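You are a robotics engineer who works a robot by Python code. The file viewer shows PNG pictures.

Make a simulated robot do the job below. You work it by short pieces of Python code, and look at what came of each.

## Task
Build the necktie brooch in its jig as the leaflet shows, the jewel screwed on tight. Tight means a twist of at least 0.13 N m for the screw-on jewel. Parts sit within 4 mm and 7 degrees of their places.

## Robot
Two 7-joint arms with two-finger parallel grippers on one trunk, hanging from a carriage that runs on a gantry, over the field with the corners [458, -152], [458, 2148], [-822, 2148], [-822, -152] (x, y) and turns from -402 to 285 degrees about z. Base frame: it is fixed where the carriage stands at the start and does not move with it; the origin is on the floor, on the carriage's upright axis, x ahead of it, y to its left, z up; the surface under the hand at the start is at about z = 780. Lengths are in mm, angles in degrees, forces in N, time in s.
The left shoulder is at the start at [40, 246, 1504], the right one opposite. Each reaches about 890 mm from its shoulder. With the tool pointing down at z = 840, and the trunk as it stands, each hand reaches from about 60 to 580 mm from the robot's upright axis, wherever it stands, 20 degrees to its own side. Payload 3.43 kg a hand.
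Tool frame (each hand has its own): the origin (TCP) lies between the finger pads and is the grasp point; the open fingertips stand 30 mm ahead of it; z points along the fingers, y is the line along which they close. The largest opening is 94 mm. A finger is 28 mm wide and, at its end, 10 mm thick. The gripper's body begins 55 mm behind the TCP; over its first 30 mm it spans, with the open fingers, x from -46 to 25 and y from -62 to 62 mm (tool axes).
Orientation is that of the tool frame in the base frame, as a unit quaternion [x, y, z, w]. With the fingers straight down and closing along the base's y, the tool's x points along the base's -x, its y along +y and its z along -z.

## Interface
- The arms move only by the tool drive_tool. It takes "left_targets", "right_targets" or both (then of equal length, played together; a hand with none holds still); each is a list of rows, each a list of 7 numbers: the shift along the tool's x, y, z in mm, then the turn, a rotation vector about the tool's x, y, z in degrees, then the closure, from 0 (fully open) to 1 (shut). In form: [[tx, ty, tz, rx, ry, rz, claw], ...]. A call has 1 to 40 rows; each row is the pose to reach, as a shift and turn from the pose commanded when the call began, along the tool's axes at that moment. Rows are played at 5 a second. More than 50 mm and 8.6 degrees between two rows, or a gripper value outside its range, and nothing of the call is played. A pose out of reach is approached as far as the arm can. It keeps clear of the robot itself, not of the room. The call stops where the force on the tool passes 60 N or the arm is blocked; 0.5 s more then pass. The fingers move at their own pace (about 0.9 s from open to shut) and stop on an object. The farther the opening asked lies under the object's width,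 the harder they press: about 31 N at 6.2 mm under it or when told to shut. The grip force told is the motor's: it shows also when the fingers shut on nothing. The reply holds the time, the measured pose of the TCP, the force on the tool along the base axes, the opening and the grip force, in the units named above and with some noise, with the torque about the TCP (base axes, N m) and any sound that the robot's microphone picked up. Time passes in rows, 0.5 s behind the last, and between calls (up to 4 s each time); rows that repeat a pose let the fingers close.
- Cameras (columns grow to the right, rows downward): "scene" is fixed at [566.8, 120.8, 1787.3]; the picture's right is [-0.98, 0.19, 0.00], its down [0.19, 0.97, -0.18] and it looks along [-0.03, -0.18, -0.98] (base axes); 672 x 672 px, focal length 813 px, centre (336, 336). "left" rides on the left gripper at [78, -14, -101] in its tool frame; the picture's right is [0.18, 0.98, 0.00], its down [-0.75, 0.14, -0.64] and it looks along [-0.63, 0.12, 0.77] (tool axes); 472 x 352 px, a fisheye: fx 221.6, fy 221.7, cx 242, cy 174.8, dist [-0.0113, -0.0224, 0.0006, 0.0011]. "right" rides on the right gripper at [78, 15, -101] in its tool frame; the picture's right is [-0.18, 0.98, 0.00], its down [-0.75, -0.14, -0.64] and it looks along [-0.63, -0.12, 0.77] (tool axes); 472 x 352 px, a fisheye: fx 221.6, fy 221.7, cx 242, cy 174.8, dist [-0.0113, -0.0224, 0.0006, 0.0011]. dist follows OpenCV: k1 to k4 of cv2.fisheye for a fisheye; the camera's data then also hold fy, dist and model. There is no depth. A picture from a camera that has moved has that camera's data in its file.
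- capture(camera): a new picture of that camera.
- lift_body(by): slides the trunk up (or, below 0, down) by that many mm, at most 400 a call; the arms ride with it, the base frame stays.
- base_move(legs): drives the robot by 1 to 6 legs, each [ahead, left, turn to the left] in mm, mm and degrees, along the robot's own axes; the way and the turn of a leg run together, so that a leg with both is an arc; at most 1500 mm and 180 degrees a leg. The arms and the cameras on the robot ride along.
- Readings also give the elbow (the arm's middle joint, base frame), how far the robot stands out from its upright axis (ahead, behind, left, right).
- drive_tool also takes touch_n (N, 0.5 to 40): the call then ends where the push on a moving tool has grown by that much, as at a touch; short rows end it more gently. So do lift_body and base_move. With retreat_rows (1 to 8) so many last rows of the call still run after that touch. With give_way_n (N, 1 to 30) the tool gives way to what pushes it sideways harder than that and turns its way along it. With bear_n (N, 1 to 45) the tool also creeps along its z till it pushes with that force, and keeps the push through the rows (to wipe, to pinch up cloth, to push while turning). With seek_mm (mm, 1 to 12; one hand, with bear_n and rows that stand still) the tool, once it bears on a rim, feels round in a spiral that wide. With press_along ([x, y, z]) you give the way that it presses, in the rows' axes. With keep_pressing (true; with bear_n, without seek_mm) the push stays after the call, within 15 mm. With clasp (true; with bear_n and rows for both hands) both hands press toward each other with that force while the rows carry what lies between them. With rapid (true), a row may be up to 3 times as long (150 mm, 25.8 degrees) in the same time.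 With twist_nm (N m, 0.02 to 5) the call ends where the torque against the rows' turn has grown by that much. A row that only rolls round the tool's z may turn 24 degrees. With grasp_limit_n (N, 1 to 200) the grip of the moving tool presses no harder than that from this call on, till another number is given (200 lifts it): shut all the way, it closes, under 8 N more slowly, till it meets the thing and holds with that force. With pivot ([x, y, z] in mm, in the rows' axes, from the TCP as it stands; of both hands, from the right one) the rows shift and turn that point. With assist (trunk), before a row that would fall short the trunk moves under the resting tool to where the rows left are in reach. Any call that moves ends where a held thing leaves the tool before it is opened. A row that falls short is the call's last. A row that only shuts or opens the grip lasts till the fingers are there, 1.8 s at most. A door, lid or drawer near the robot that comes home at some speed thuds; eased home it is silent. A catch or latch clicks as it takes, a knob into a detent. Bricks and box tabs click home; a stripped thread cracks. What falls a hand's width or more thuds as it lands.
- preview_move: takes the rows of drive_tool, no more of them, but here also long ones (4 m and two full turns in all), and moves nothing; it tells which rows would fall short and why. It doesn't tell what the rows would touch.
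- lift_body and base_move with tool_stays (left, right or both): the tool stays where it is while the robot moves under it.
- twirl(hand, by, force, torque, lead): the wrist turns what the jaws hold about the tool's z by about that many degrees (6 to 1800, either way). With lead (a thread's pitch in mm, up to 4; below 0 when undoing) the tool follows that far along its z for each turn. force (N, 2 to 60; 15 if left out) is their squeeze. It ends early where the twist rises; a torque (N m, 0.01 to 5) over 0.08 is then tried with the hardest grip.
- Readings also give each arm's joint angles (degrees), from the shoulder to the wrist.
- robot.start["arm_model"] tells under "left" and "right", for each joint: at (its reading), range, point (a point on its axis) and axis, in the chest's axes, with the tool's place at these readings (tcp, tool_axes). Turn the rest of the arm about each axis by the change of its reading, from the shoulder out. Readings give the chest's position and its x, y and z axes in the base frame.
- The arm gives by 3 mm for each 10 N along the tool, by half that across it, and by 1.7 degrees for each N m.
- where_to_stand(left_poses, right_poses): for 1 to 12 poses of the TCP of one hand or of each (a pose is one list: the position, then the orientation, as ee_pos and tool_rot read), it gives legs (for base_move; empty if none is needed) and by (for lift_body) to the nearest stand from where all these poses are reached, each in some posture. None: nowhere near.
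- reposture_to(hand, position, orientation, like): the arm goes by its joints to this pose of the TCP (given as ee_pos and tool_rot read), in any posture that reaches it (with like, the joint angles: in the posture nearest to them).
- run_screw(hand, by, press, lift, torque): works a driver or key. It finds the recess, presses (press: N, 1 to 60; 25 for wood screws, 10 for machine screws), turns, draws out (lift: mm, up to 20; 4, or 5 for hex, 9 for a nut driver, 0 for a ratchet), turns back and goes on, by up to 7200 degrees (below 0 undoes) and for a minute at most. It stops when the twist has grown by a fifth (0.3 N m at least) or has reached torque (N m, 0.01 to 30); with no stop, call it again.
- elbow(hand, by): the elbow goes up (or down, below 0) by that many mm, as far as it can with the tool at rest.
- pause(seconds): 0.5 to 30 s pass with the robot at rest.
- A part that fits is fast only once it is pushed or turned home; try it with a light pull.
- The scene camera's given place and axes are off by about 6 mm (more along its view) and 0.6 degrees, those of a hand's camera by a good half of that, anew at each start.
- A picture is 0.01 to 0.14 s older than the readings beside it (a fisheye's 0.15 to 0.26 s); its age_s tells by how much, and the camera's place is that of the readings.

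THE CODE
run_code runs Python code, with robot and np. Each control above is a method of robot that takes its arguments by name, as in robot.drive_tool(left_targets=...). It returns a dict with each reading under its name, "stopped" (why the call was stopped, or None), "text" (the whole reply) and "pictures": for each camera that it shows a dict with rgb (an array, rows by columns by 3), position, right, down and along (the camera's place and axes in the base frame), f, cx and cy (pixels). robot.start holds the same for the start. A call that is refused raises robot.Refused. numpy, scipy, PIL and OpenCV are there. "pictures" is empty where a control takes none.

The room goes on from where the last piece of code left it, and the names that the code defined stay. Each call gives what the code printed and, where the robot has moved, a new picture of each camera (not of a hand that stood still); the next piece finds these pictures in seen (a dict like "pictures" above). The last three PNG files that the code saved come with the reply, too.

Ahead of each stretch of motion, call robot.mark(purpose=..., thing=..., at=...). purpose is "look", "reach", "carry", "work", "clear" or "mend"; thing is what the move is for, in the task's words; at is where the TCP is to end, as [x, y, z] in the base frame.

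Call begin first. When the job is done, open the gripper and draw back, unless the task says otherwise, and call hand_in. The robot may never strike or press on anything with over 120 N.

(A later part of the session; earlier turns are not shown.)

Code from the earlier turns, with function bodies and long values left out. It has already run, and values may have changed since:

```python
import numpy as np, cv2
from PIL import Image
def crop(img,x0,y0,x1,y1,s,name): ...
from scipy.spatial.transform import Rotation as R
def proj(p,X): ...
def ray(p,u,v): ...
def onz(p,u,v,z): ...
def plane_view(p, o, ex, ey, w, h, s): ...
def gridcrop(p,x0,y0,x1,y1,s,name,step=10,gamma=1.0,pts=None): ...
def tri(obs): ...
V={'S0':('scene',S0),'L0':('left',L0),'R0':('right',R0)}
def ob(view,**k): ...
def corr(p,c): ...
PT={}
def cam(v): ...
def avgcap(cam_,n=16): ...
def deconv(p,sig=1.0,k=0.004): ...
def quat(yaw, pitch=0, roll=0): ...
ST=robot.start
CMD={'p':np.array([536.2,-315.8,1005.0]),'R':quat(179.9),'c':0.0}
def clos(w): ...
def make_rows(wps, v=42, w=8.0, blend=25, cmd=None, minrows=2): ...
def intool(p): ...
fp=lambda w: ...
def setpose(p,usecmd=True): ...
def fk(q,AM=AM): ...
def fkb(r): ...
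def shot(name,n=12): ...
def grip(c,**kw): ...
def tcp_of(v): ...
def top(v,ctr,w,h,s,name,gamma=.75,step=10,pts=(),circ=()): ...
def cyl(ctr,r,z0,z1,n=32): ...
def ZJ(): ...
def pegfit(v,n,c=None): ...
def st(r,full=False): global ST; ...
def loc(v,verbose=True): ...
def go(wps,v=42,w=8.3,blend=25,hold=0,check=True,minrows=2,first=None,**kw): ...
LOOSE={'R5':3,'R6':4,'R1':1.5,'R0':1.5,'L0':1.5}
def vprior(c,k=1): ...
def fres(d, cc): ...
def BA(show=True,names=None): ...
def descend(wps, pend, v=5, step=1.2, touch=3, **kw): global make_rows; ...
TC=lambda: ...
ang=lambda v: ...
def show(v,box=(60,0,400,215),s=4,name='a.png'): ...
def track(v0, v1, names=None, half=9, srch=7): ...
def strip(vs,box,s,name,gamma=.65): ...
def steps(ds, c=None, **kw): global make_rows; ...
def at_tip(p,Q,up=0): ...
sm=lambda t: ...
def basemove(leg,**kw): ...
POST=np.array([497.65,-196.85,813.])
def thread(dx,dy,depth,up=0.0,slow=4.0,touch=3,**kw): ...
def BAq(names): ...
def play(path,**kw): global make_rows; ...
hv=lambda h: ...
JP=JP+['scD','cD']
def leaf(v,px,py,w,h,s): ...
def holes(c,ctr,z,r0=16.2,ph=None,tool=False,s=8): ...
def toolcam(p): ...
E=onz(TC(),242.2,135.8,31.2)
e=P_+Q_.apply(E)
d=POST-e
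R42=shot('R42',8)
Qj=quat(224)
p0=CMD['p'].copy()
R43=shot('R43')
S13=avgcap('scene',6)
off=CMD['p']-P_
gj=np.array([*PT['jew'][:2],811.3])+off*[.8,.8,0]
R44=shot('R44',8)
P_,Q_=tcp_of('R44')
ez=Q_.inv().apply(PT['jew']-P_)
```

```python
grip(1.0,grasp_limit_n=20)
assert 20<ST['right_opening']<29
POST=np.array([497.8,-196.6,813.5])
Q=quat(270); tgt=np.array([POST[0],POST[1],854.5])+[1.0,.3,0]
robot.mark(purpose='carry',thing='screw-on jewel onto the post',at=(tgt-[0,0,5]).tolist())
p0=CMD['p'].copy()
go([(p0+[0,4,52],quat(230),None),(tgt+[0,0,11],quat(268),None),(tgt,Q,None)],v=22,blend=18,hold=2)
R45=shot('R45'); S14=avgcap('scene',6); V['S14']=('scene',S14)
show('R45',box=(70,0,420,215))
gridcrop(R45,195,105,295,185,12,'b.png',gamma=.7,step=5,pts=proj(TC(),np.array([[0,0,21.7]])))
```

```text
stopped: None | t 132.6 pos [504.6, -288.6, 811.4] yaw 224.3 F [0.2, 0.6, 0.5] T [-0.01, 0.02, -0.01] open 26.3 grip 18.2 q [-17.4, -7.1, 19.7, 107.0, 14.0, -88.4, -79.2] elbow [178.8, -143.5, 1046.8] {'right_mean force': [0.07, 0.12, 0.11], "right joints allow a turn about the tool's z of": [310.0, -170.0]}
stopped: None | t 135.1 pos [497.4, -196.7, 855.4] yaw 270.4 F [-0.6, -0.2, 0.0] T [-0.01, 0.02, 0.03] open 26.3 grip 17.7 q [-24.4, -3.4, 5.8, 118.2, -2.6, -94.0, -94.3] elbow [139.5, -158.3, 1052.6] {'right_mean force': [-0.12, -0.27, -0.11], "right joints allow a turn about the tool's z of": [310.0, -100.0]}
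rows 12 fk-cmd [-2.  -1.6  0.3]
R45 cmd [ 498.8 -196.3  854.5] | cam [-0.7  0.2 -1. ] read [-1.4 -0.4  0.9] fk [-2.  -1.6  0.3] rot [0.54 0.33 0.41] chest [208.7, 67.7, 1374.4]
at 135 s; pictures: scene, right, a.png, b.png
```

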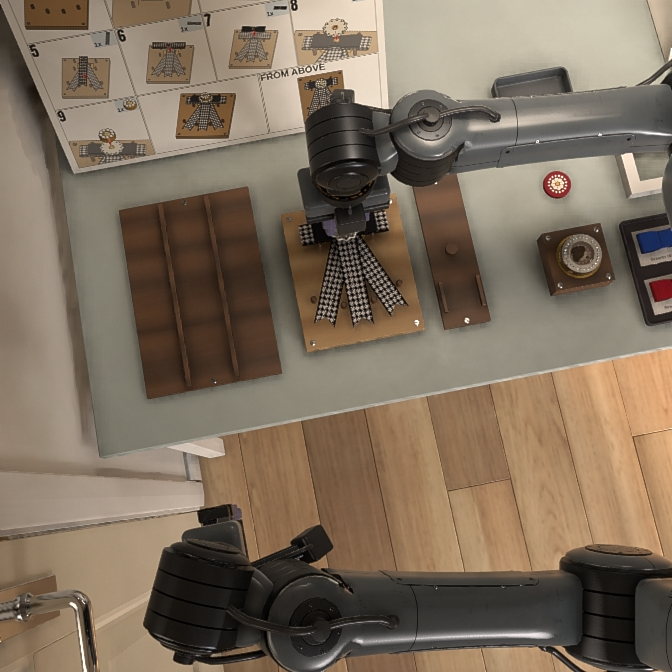

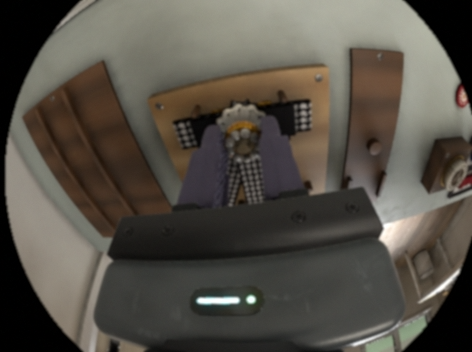

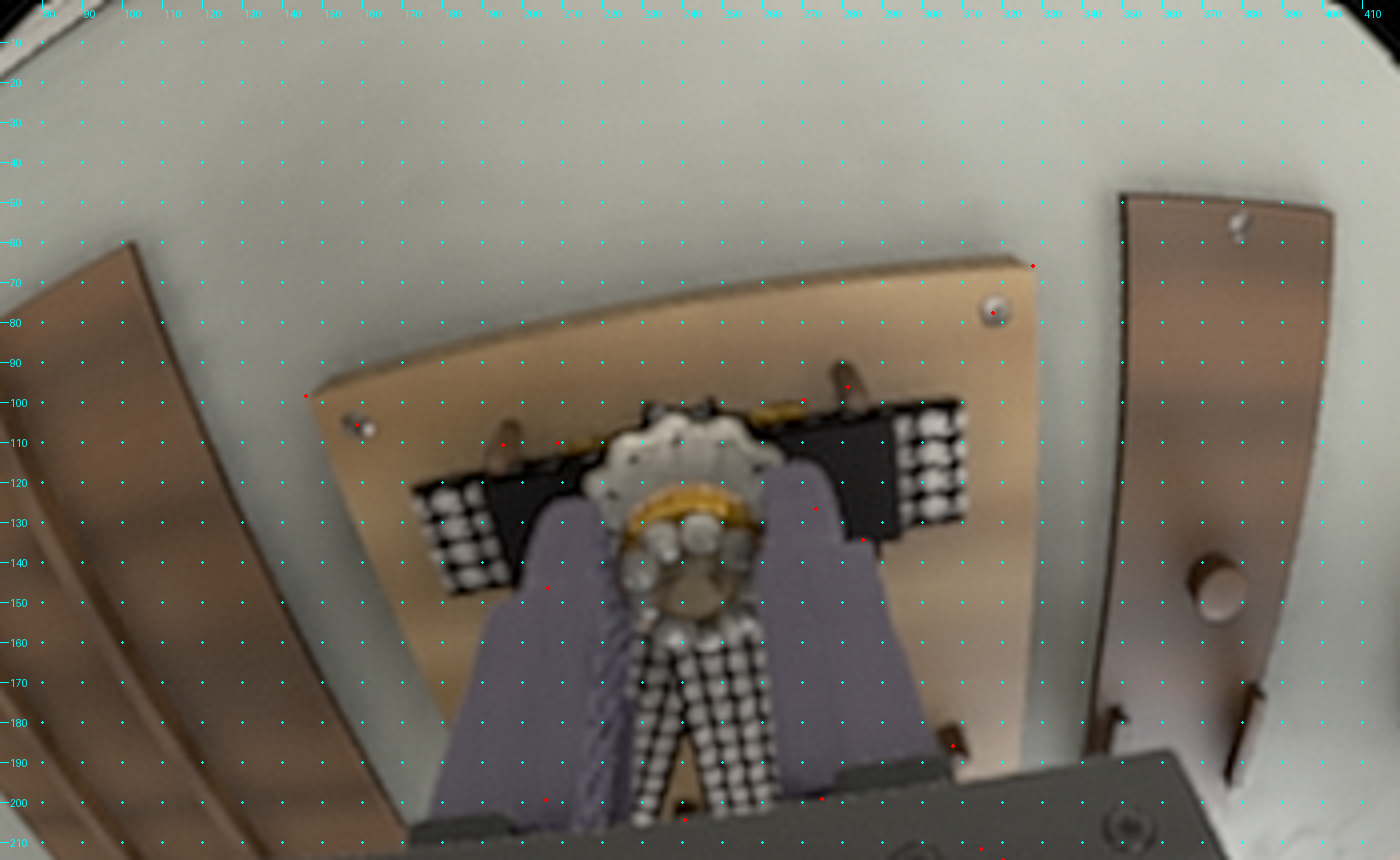

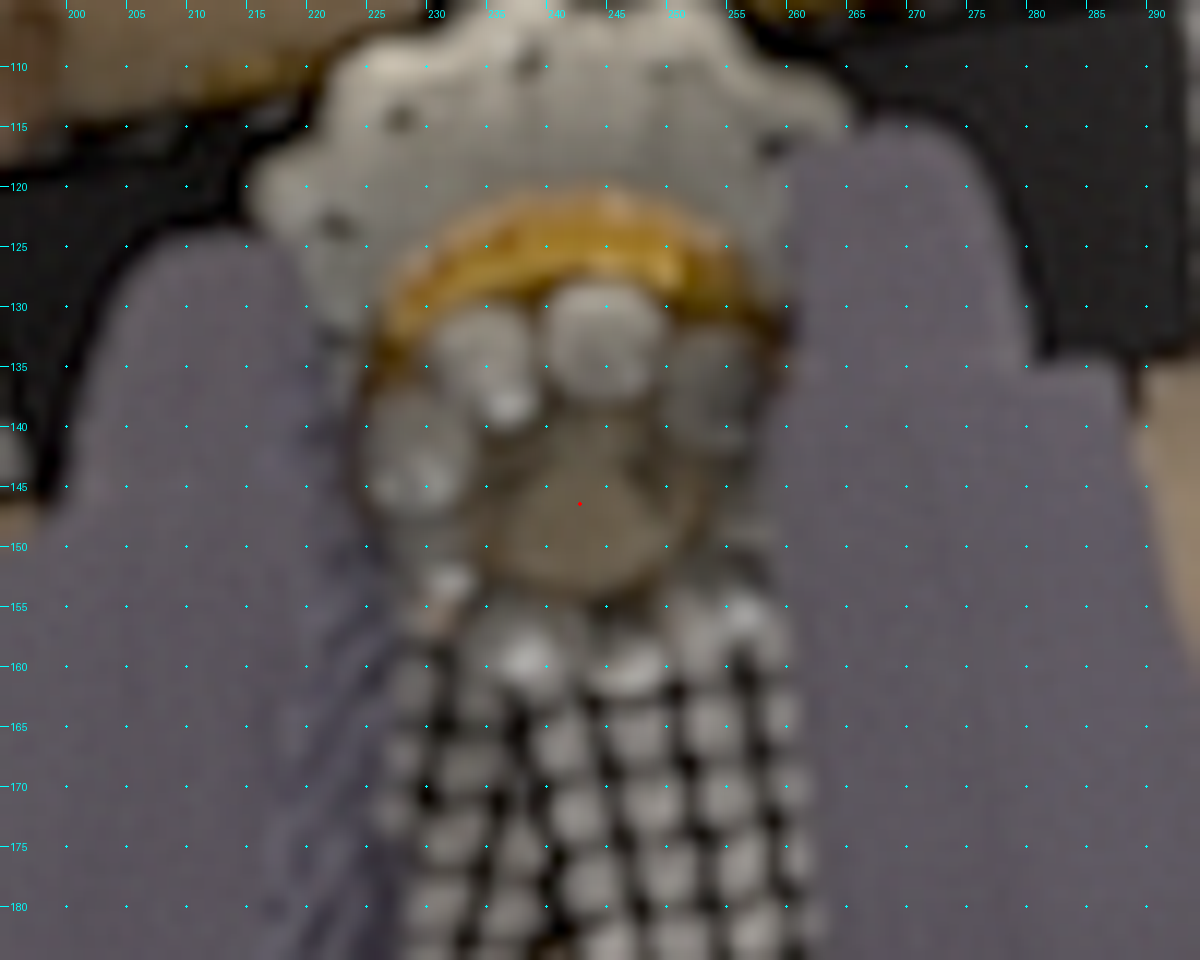

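```python
ob('R45',scA=(159,105.7),scB=(318.3,77.1),cA=(146.3,98.7),cB=(327.8,65.7),trB=(102.4,59.3),tsA=(349.5,47.2),sD=(379.7,56),ped=(374.6,147.8),pg1=(195.4,111),pg2=(281.7,96))
loc('R45'); P_,Q_=tcp_of('R45'); EJ=np.array([-0.7,0,36.6]); e=P_+Q_.apply(EJ); print('jewel bottom',e,POST-e)
d=POST-e; assert np.abs(d[:2]).max()<2.8
tilt=(Q_*CMD['R'].inv()).as_rotvec(); tilt[2]=0; tilt*=.8; Qn=R.from_rotvec(-tilt)*CMD['R']
b0=CMD['p']+CMD['R'].apply(EJ); up_=min(0,815.2-e[2])
path=[(b0+[d[0]*k,d[1]*k,up_*k]-Qn.apply(EJ),Qn,1.0) for k in (.6,1)]+[(b0+[d[0],d[1],up_-.7*i]-Qn.apply(EJ),Qn,1.0) for i in range(1,13)]
r=play(path,touch_n=3)
R46=shot('R46',8); track('R45','R46',['scA','scB','cA','cB','trB','tsA','sD','ped','pg1','pg2'])
P_,Q_=tcp_of('R46'); print('jewel bottom',P_+Q_.apply(EJ))
gridcrop(R46,195,95,295,175,12,'b.png',gamma=.7,step=5,pts=proj(TC(),np.array([[0,0,21.7]])))
```

```text
R45 true tcp [ 497.79 -196.8   854.5 ] true-read [ 0.2  0.2 -0.1] true-cmd [-1.  -0.5 -0. ] rot-cmd [0.54 0.28 0.31] yaw 270.30 tip [ 497.64 -196.52  824.5 ]
{'scA': [-0.1, 0.1], 'scB': [-0.2, 0.3], 'cA': [-0.1, -0.4], 'cB': [0.2, -0.1], 'pg1': [-0.0, -0.4], 'pg2': [0.1, 0.1], 'trB': [-0.0, 0.5], 'sD': [-0.4, -0.0], 'ped': [0.0, -0.1], 'tsA': [0.2, 0.2]}
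jewel bottom [ 497.60655654 -195.75628989  817.90749666] [ 0.19344346 -0.84371011 -4.40749666]
stopped: stopped in row 10 (right hand): the force on the tool changed by as much as was asked; the commanded pose now lies on the row's line, as far along as the tool got | t 137.7 pos [497.7, -197.6, 847.9] yaw 270.3 F [0.6, 0.4, -1.0] T [0.0, 0.0, 0.02] open 26.3 grip 18.0 q [-24.7, -2.4, 5.1, 117.4, -2.7, -92.5, -93.2] elbow [136.1, -167.4, 1055.7] {"right joints allow a turn about the tool's z of": [310.0, -110.0]}
rows 14 cmd now [ 498.9 -196.9  848.5]
R46 cmd [ 498.9 -196.9  848.5] | cam [-0.1  0.7 -1.1] read [-1.2 -0.7 -0.6] fk [-1.9 -1.8  0.4] rot [0.34 0.13 0.35] chest [208.7, 67.8, 1374.4]
{'scB': 0.98, 'cA': 0.98, 'cB': 0.98, 'pg1': 0.98, 'pg2': 0.98, 'trB': 0.99, 'sD': 0.97, 'ped': 0.99, 'tsA': 1.0}
R46 true tcp [ 497.56 -197.44  848.37] true-read [-0.3  0.2  0.1] true-cmd [-1.3 -0.6 -0.1] rot-cmd [0.31 0.07 0.26] yaw 270.26 tip [ 497.65 -197.51  818.37]
{'scB': [-0.1, 0.2], 'cA': [-0.4, -0.3], 'cB': [0.3, -0.1], 'pg1': [0.3, -0.3], 'pg2': [-0.0, 0.2], 'trB': [-0.1, 0.3], 'sD': [-0.3, -0.0], 'ped': [0.0, -0.2], 'tsA': [0.1, 0.3]}
jewel bottom [ 497.66112525 -196.82045925  811.76681764]
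at 138 s; pictures: scene, right, b.png
```

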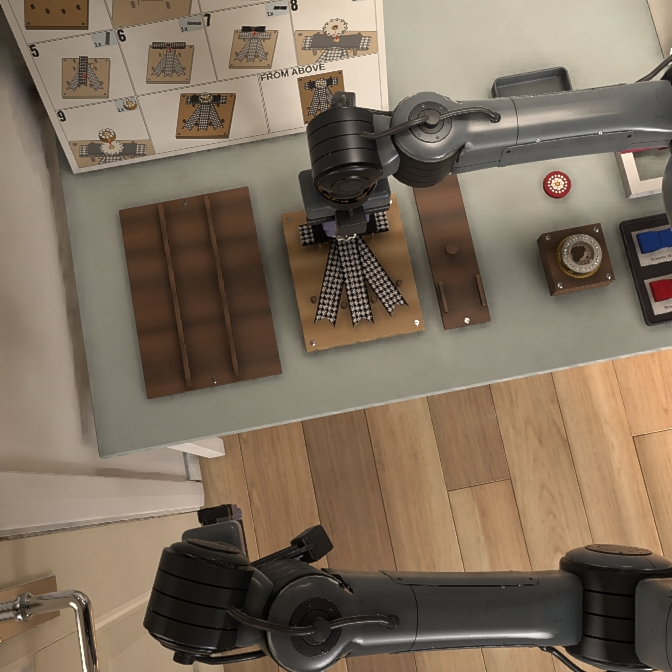

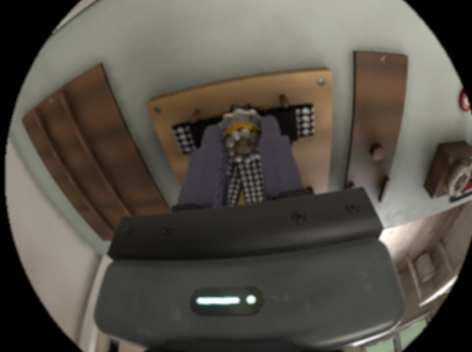

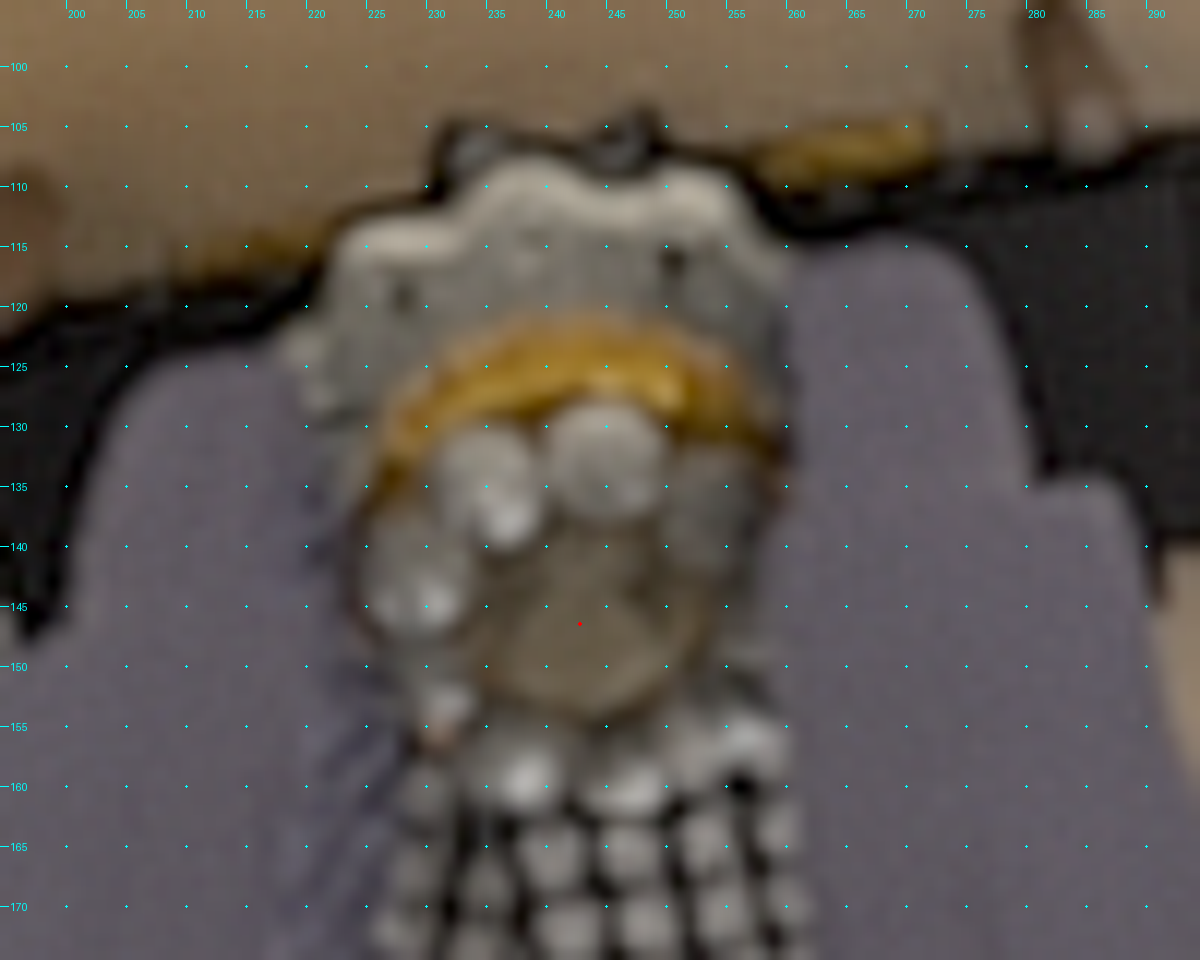

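```python
robot.mark(purpose='work',thing='screw the jewel on',at=(CMD['p']-[0,0,3.5]).tolist())
angs=[4,12]+list(np.arange(26,200,14.5))+[208,212]
rows=[[0,0,0,0,0,float(a),1] for a in angs]
print(robot.preview_move(right_targets=rows)['text'])
z0=fkb(ST)[0]
try: r=robot.drive_tool(right_targets=rows,bear_n=3,twist_nm=0.12,pivot=[-0.6,0,0])
except robot.Refused as ex:
    print('refused',ex); r=robot.drive_tool(right_targets=rows,bear_n=3,twist_nm=0.12)
st(r,True); print(z0,fkb(r)[0])
def sync():
    CMD['p']=.5*fkb(ST)[0]+.5*np.array(ST['right_ee_pos'])+[.4,.5,0]; CMD['R']=R.from_quat(ST['right_tool_rot'])
sync()
R47=shot('R47',8)
show('R47',box=(70,0,420,215))
gridcrop(R47,195,95,295,175,12,'b.png',gamma=.7,step=5,pts=proj(TC(),np.array([[0,0,21.7]])))
```

```text
every row is in reach
clock: 141.3
left_ee_pos: [681.2, 178.0, 971.4]
left_tool_rot: [-0.001, 1.0, 0.001, 0.0]
left_ft_force: [0.1, 0.1, -0.4]
left_torque: [0.01, 0.03, 0.01]
left_opening: 93.9
left_grasp_force: 0.2
left_joint angles: [11.9, -7.5, -12.1, 99.1, -12.0, -112.9, 24.5]
left_elbow: [346.8, 266.9, 1052.8]
right_ee_pos: [497.0, -195.5, 846.3]
right_tool_rot: [0.873, 0.487, -0.003, 0.002]
right_ft_force: [-0.7, 0.1, 0.0]
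right_torque: [0.04, 0.05, -0.03]
right_opening: 26.3
right_grasp_force: 17.4
right_joint angles: [-15.1, 15.2, -22.1, 111.5, 75.8, -97.8, 71.5]
right_elbow: [192.8, -255.6, 1047.5]
right joints allow a turn about the tool's z of: [100.0, -320.0]
trunk travel left (down, up): [-607.0, 174.0]
robot x, y, heading: [208.9, 69.9, 0.3]
stands out: [523.0, 94.0, 310.0, 394.0]
chest position: [208.8, 67.7, 1374.4]
chest axes: [[1.0, 0.0018, 0.0001], [-0.0018, 1.0, -0.0001], [-0.0001, 0.0001, 1.0]]
[ 496.96793203 -198.68859779  848.82736951] [ 497.92839059 -196.81246958  846.18992683]
R47 cmd [ 497.9 -195.7  846.2] | cam [-0.  -1.  -0.5] read [-0.9  0.2  0.1] fk [ 0.1 -1.2 -0.1] rot [-0.02 -0.02  0.04] chest [208.8, 67.7, 1374.4]
at 141 s; pictures: scene, right, a.png, b.png
```

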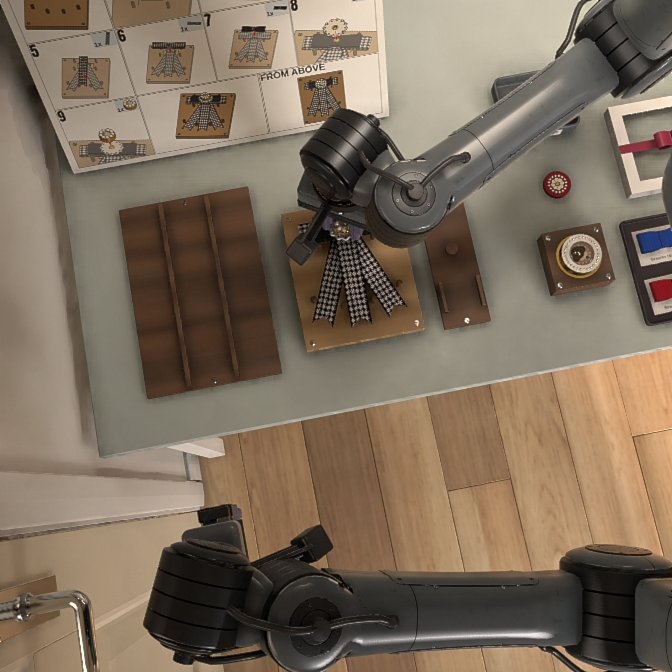

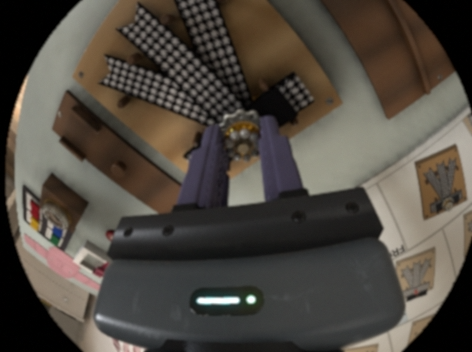

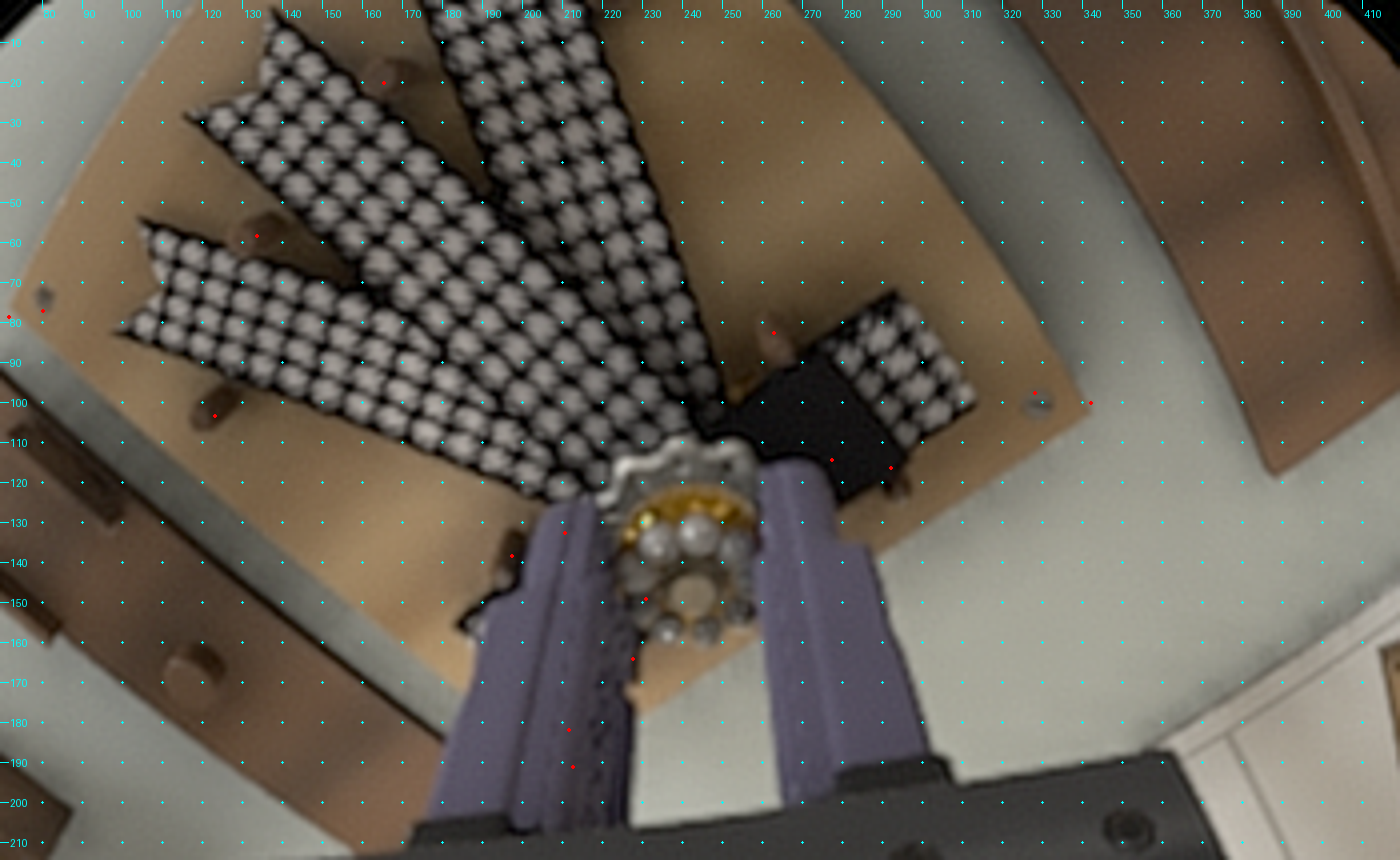

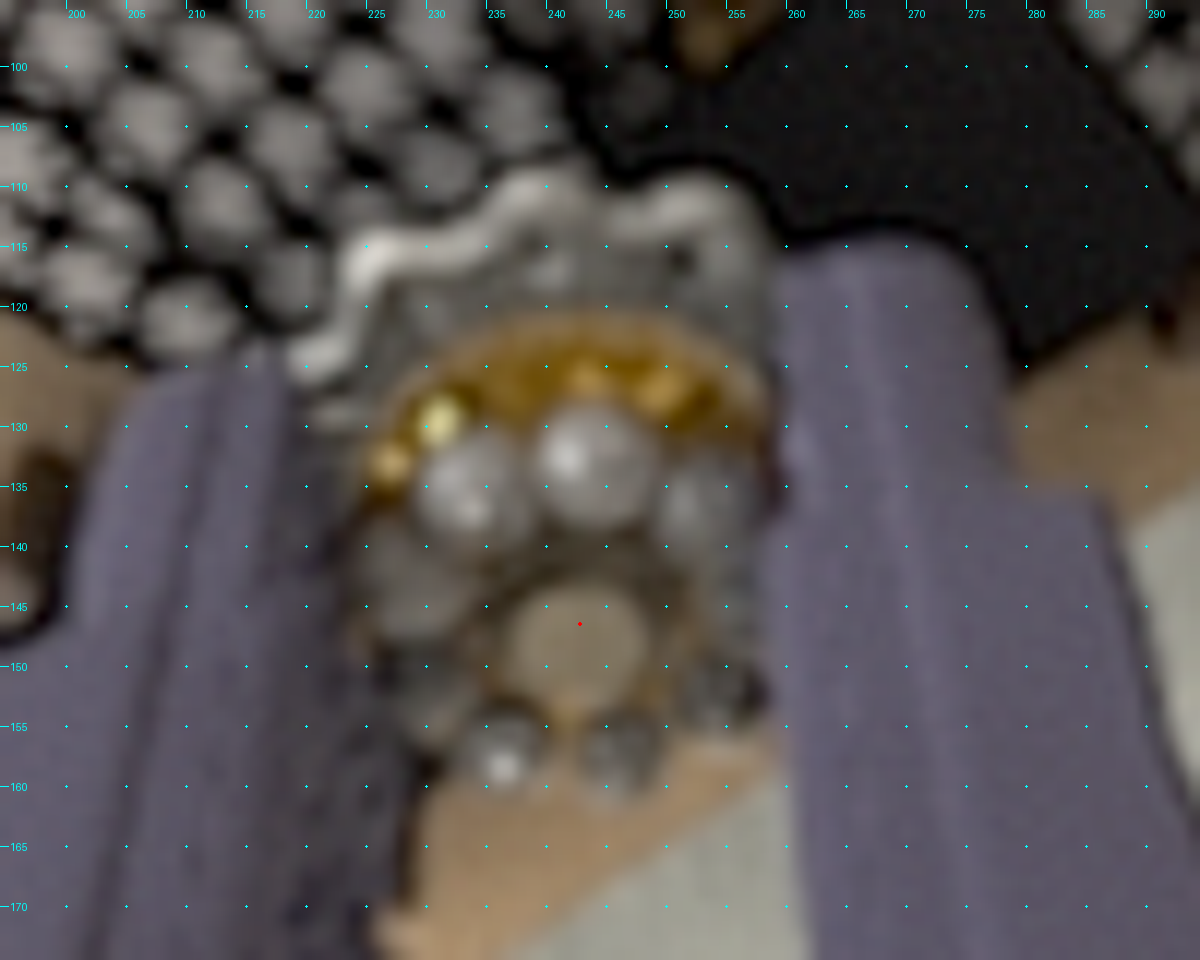

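```python
ob('R47',scA=(328.8,100.2),cA=(342.3,102.3),scD=(80.6,74),cD=(72,76),trB=(388.2,118.2),f4=(122.8,101),ped=(116.8,169.5))
LOOSE['R47']=6; BAq(['R47','R46','R45'])
r=robot.twirl(hand='right',by=1080,force=8,lead=1.5); st(r,True); print(fkb(r)[0]); sync(); CMD['c']=clos(r['right_opening'])
R48=shot('R48',8)
show('R48',box=(70,0,420,215))
gridcrop(R48,195,95,295,175,12,'b.png',gamma=.7,step=5,pts=proj(TC(),np.array([[0,0,21.7]])))
```

```text
right [-0.17  1.05 -1.8  -0.08 -0.15 -0.06] +- [0.18 0.62 0.71 0.06 0.06 0.07]
R45 [ 497.8 -196.8  854.5] [ 0.2  0.1 -0.1] [ 0.02 -0.04 -0.07]
R46 [ 497.6 -197.5  848.4] [-0.2  0.1  0.1] [-0.02 -0.05 -0.07]
R47 [ 498.2 -197.9  844.7] [ 0.5 -1.6 -1.5] [0.98 0.27 0.95]
clock: 198.6
left_ee_pos: [681.2, 178.1, 971.4]
left_tool_rot: [-0.001, 1.0, 0.001, 0.0]
left_ft_force: [0.2, -0.3, -0.1]
left_mean force: [0.09, -0.07, -0.22]
left_torque: [-0.02, 0.0, 0.02]
left_opening: 93.9
left_grasp_force: 0.1
left_joint angles: [11.9, -7.5, -12.1, 99.1, -12.0, -112.9, 24.5]
left_elbow: [346.8, 266.9, 1052.8]
right_ee_pos: [497.7, -196.9, 843.9]
right_tool_rot: [0.851, 0.526, 0.001, 0.001]
right_ft_force: [-0.3, 0.0, -0.6]
right_mean force: [0.15, -0.42, 0.17]
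right_torque: [-0.03, 0.01, -0.03]
right_opening: 41.2
right_grasp_force: 0.2
right_joint angles: [-20.6, 8.0, -12.2, 114.1, 52.2, -93.6, 78.6]
right_elbow: [160.7, -216.4, 1048.3]
trunk travel left (down, up): [-607.0, 174.0]
robot x, y, heading: [208.9, 69.9, 0.3]
stands out: [523.0, 116.0, 310.0, 348.0]
chest position: [208.7, 67.8, 1374.4]
chest axes: [[1.0, 0.0018, 0.0], [-0.0018, 1.0, 0.0], [0.0, 0.0, 1.0]]
fingers rolled: 931.0
strokes: 9
stopped: it turns too hard, or the strokes slip, at about 0.29 N m
[ 496.82008947 -198.09648307  843.85485863]
R48 cmd [ 497.7 -197.   843.9] | cam [-1.   0.6 -0.4] read [0.  0.1 0. ] fk [-0.8 -1.1 -0. ] rot [-0.11  0.04  0.11] chest [208.7, 67.8, 1374.4]
at 199 s; pictures: scene, right, a.png, b.png
```

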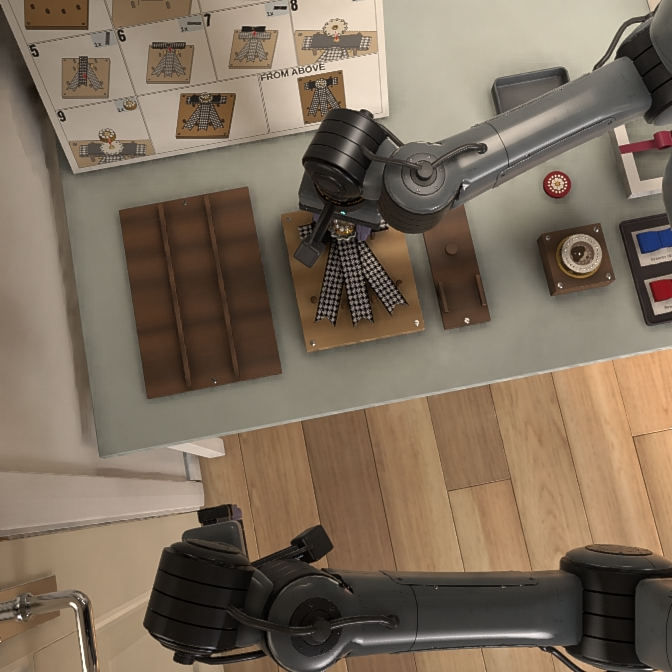

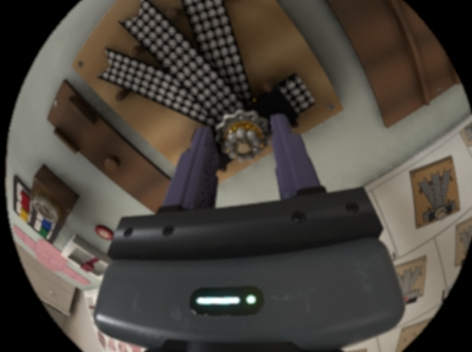

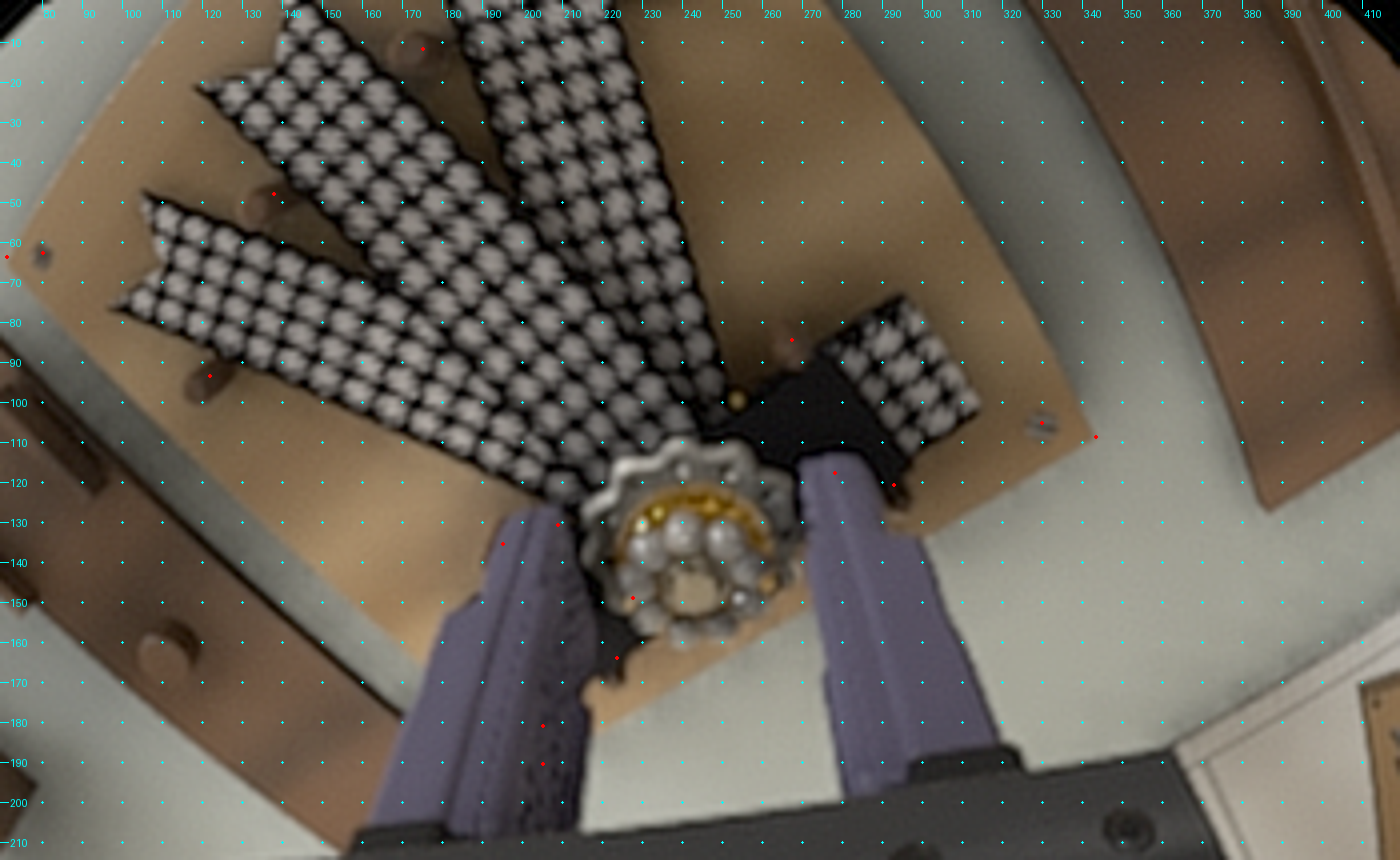

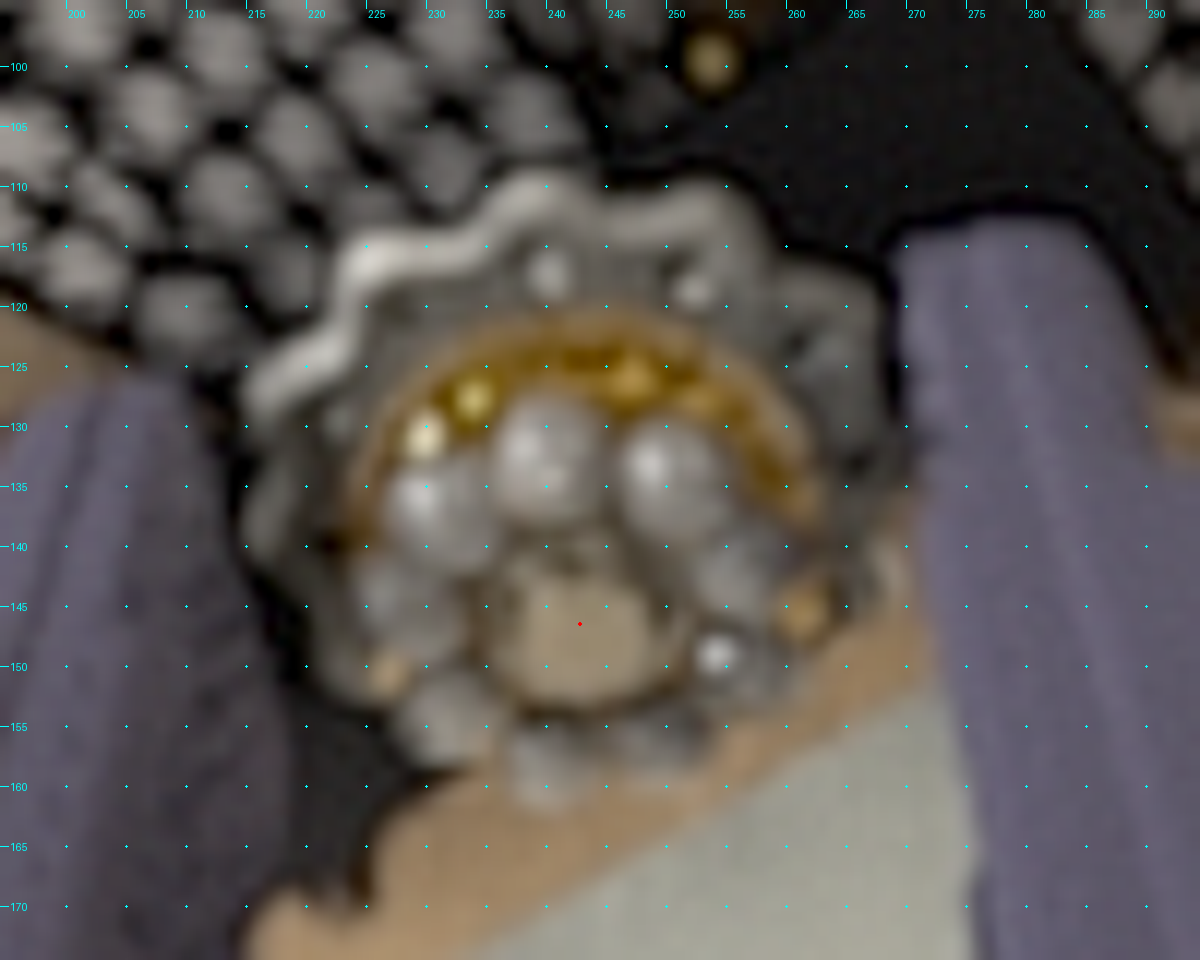

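```python
import inspect
from PIL import Image
import cv2
ims=[robot.capture(camera='right')['pictures']['right']['rgb'].astype(float) for _ in range(8)]
im=np.mean(ims,0)
im=(255*(im/255)**0.75).clip(0,255).astype(np.uint8)
Image.fromarray(cv2.resize(im,None,fx=2.5,fy=2.5,interpolation=cv2.INTER_CUBIC)).save('a.png')
```

```text
at 199 s; pictures: a.png
```

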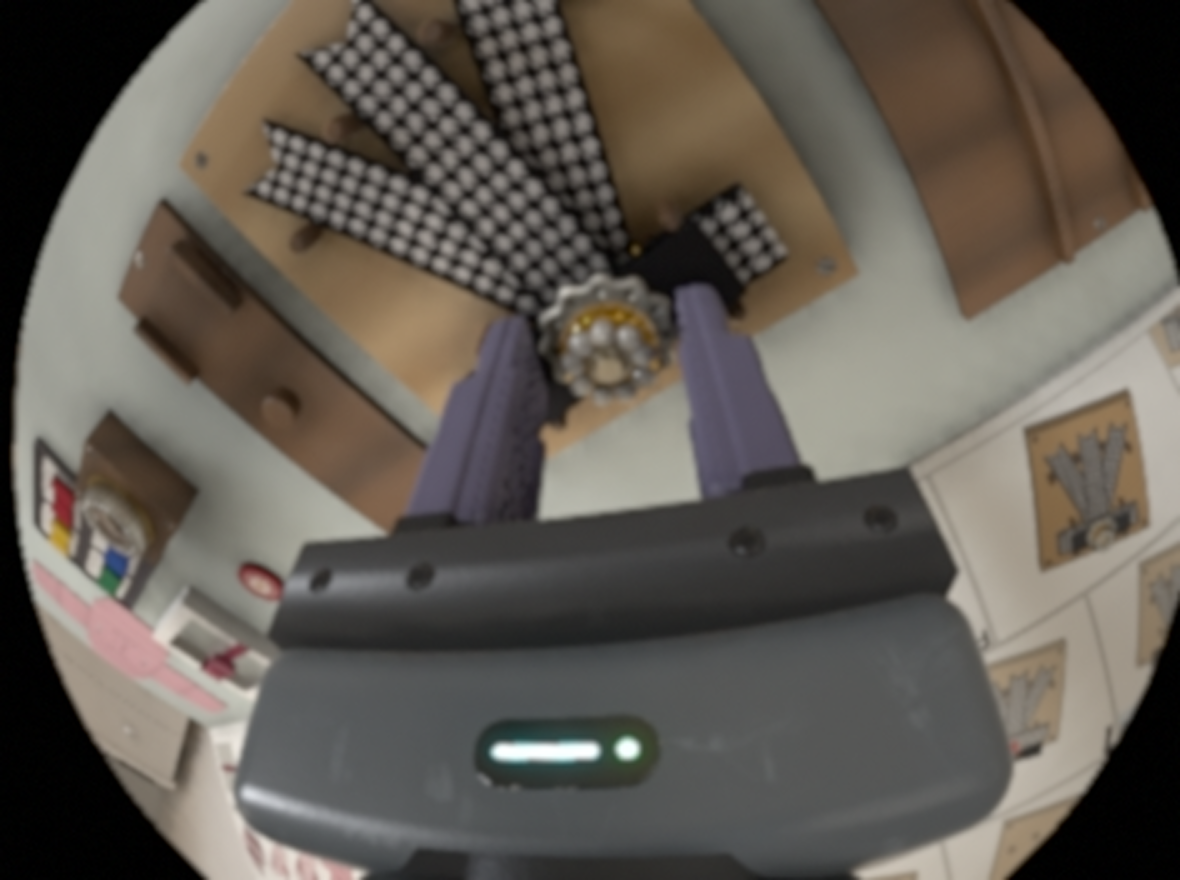

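```python
end=np.array([385.,-235.,935.])
robot.mark(purpose='clear',thing='jewel on the finished brooch',at=end.tolist())
p=CMD['p'].copy()
r=go([(p+[0,0,25],None,clos(50)),(p+[0,0,60],None,clos(75)),(end,None,0.0)])
print(ST['text'])
```

```text
stopped: None | t 200.4 pos [382.7, -233.6, 934.9] yaw 63.4 F [-0.4, 0.1, -0.3] T [0.04, -0.02, 0.0] open 94.0 grip 0.1 q [-42.7, 20.3, -9.8, 140.8, 58.5, -99.2, 79.6] elbow [53.7, -288.8, 1119.7] {"right joints allow a turn about the tool's z of": [90.0, -260.0]}
rows 7 fk-cmd [-2.4 -0.1 -0.9]
clock: 200.4
left_ee_pos: [681.1, 178.2, 971.4]
left_tool_rot: [-0.001, 1.0, 0.001, 0.0]
left_ft_force: [-0.2, -0.5, 1.2]
left_torque: [0.03, -0.01, -0.01]
left_opening: 93.9
left_grasp_force: 0.1
left_joint angles: [11.9, -7.5, -12.1, 99.1, -12.0, -112.9, 24.5]
left_elbow: [346.8, 266.9, 1052.8]
right_ee_pos: [382.7, -233.6, 934.9]
right_tool_rot: [0.851, 0.526, 0.001, 0.0]
right_ft_force: [-0.4, 0.1, -0.3]
right_torque: [0.04, -0.02, 0.0]
right_opening: 94.0
right_grasp_force: 0.1
right_joint angles: [-42.7, 20.3, -9.8, 140.8, 58.5, -99.2, 79.6]
right_elbow: [53.7, -288.8, 1119.7]
right joints allow a turn about the tool's z of: [90.0, -260.0]
trunk travel left (down, up): [-607.0, 174.0]
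robot x, y, heading: [208.9, 69.9, 0.3]
stands out: [523.0, 232.0, 311.0, 426.0]
chest position: [208.7, 67.9, 1374.4]
chest axes: [[1.0, 0.0018, -0.0001], [-0.0018, 1.0, 0.0001], [0.0001, -0.0001, 1.0]]
at 200 s; pictures: scene, right
```

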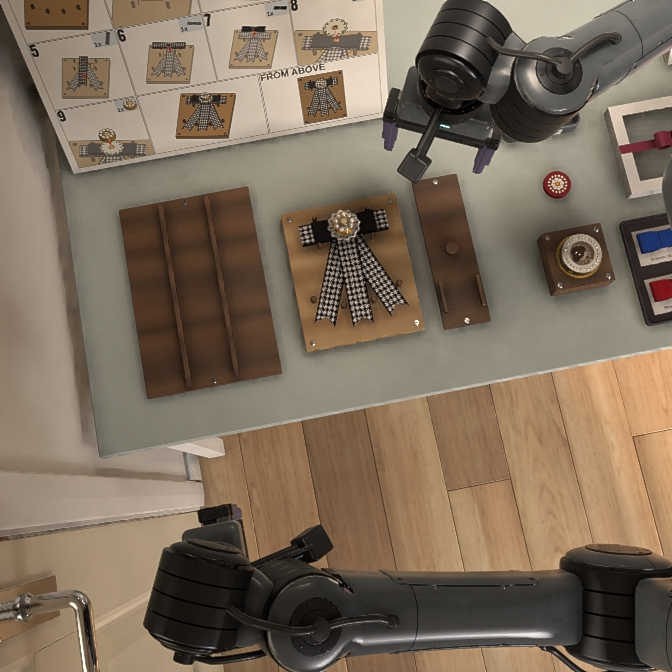

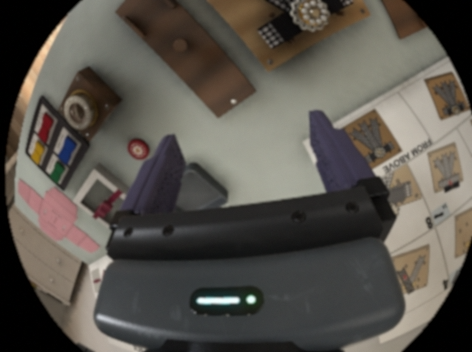

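```python
img=avgcap('scene',24)
V['S20']=('scene',img)
print(list(V.keys())[-12:])
top('S20',[POST[0],POST[1]+45,800],170,170,6,'a.png')
top('S13',[POST[0],POST[1]+45,800],170,170,6,'b.png')
top('S20',[POST[0],POST[1],806],130,70,9,'c.png')
```

```text
['R41', 'S12', 'R42', 'R43', 'S13', 'R44', 'R45', 'S14', 'R46', 'R47', 'R48', 'S20']
at 200 s; pictures: a.png, b.png, c.png
```

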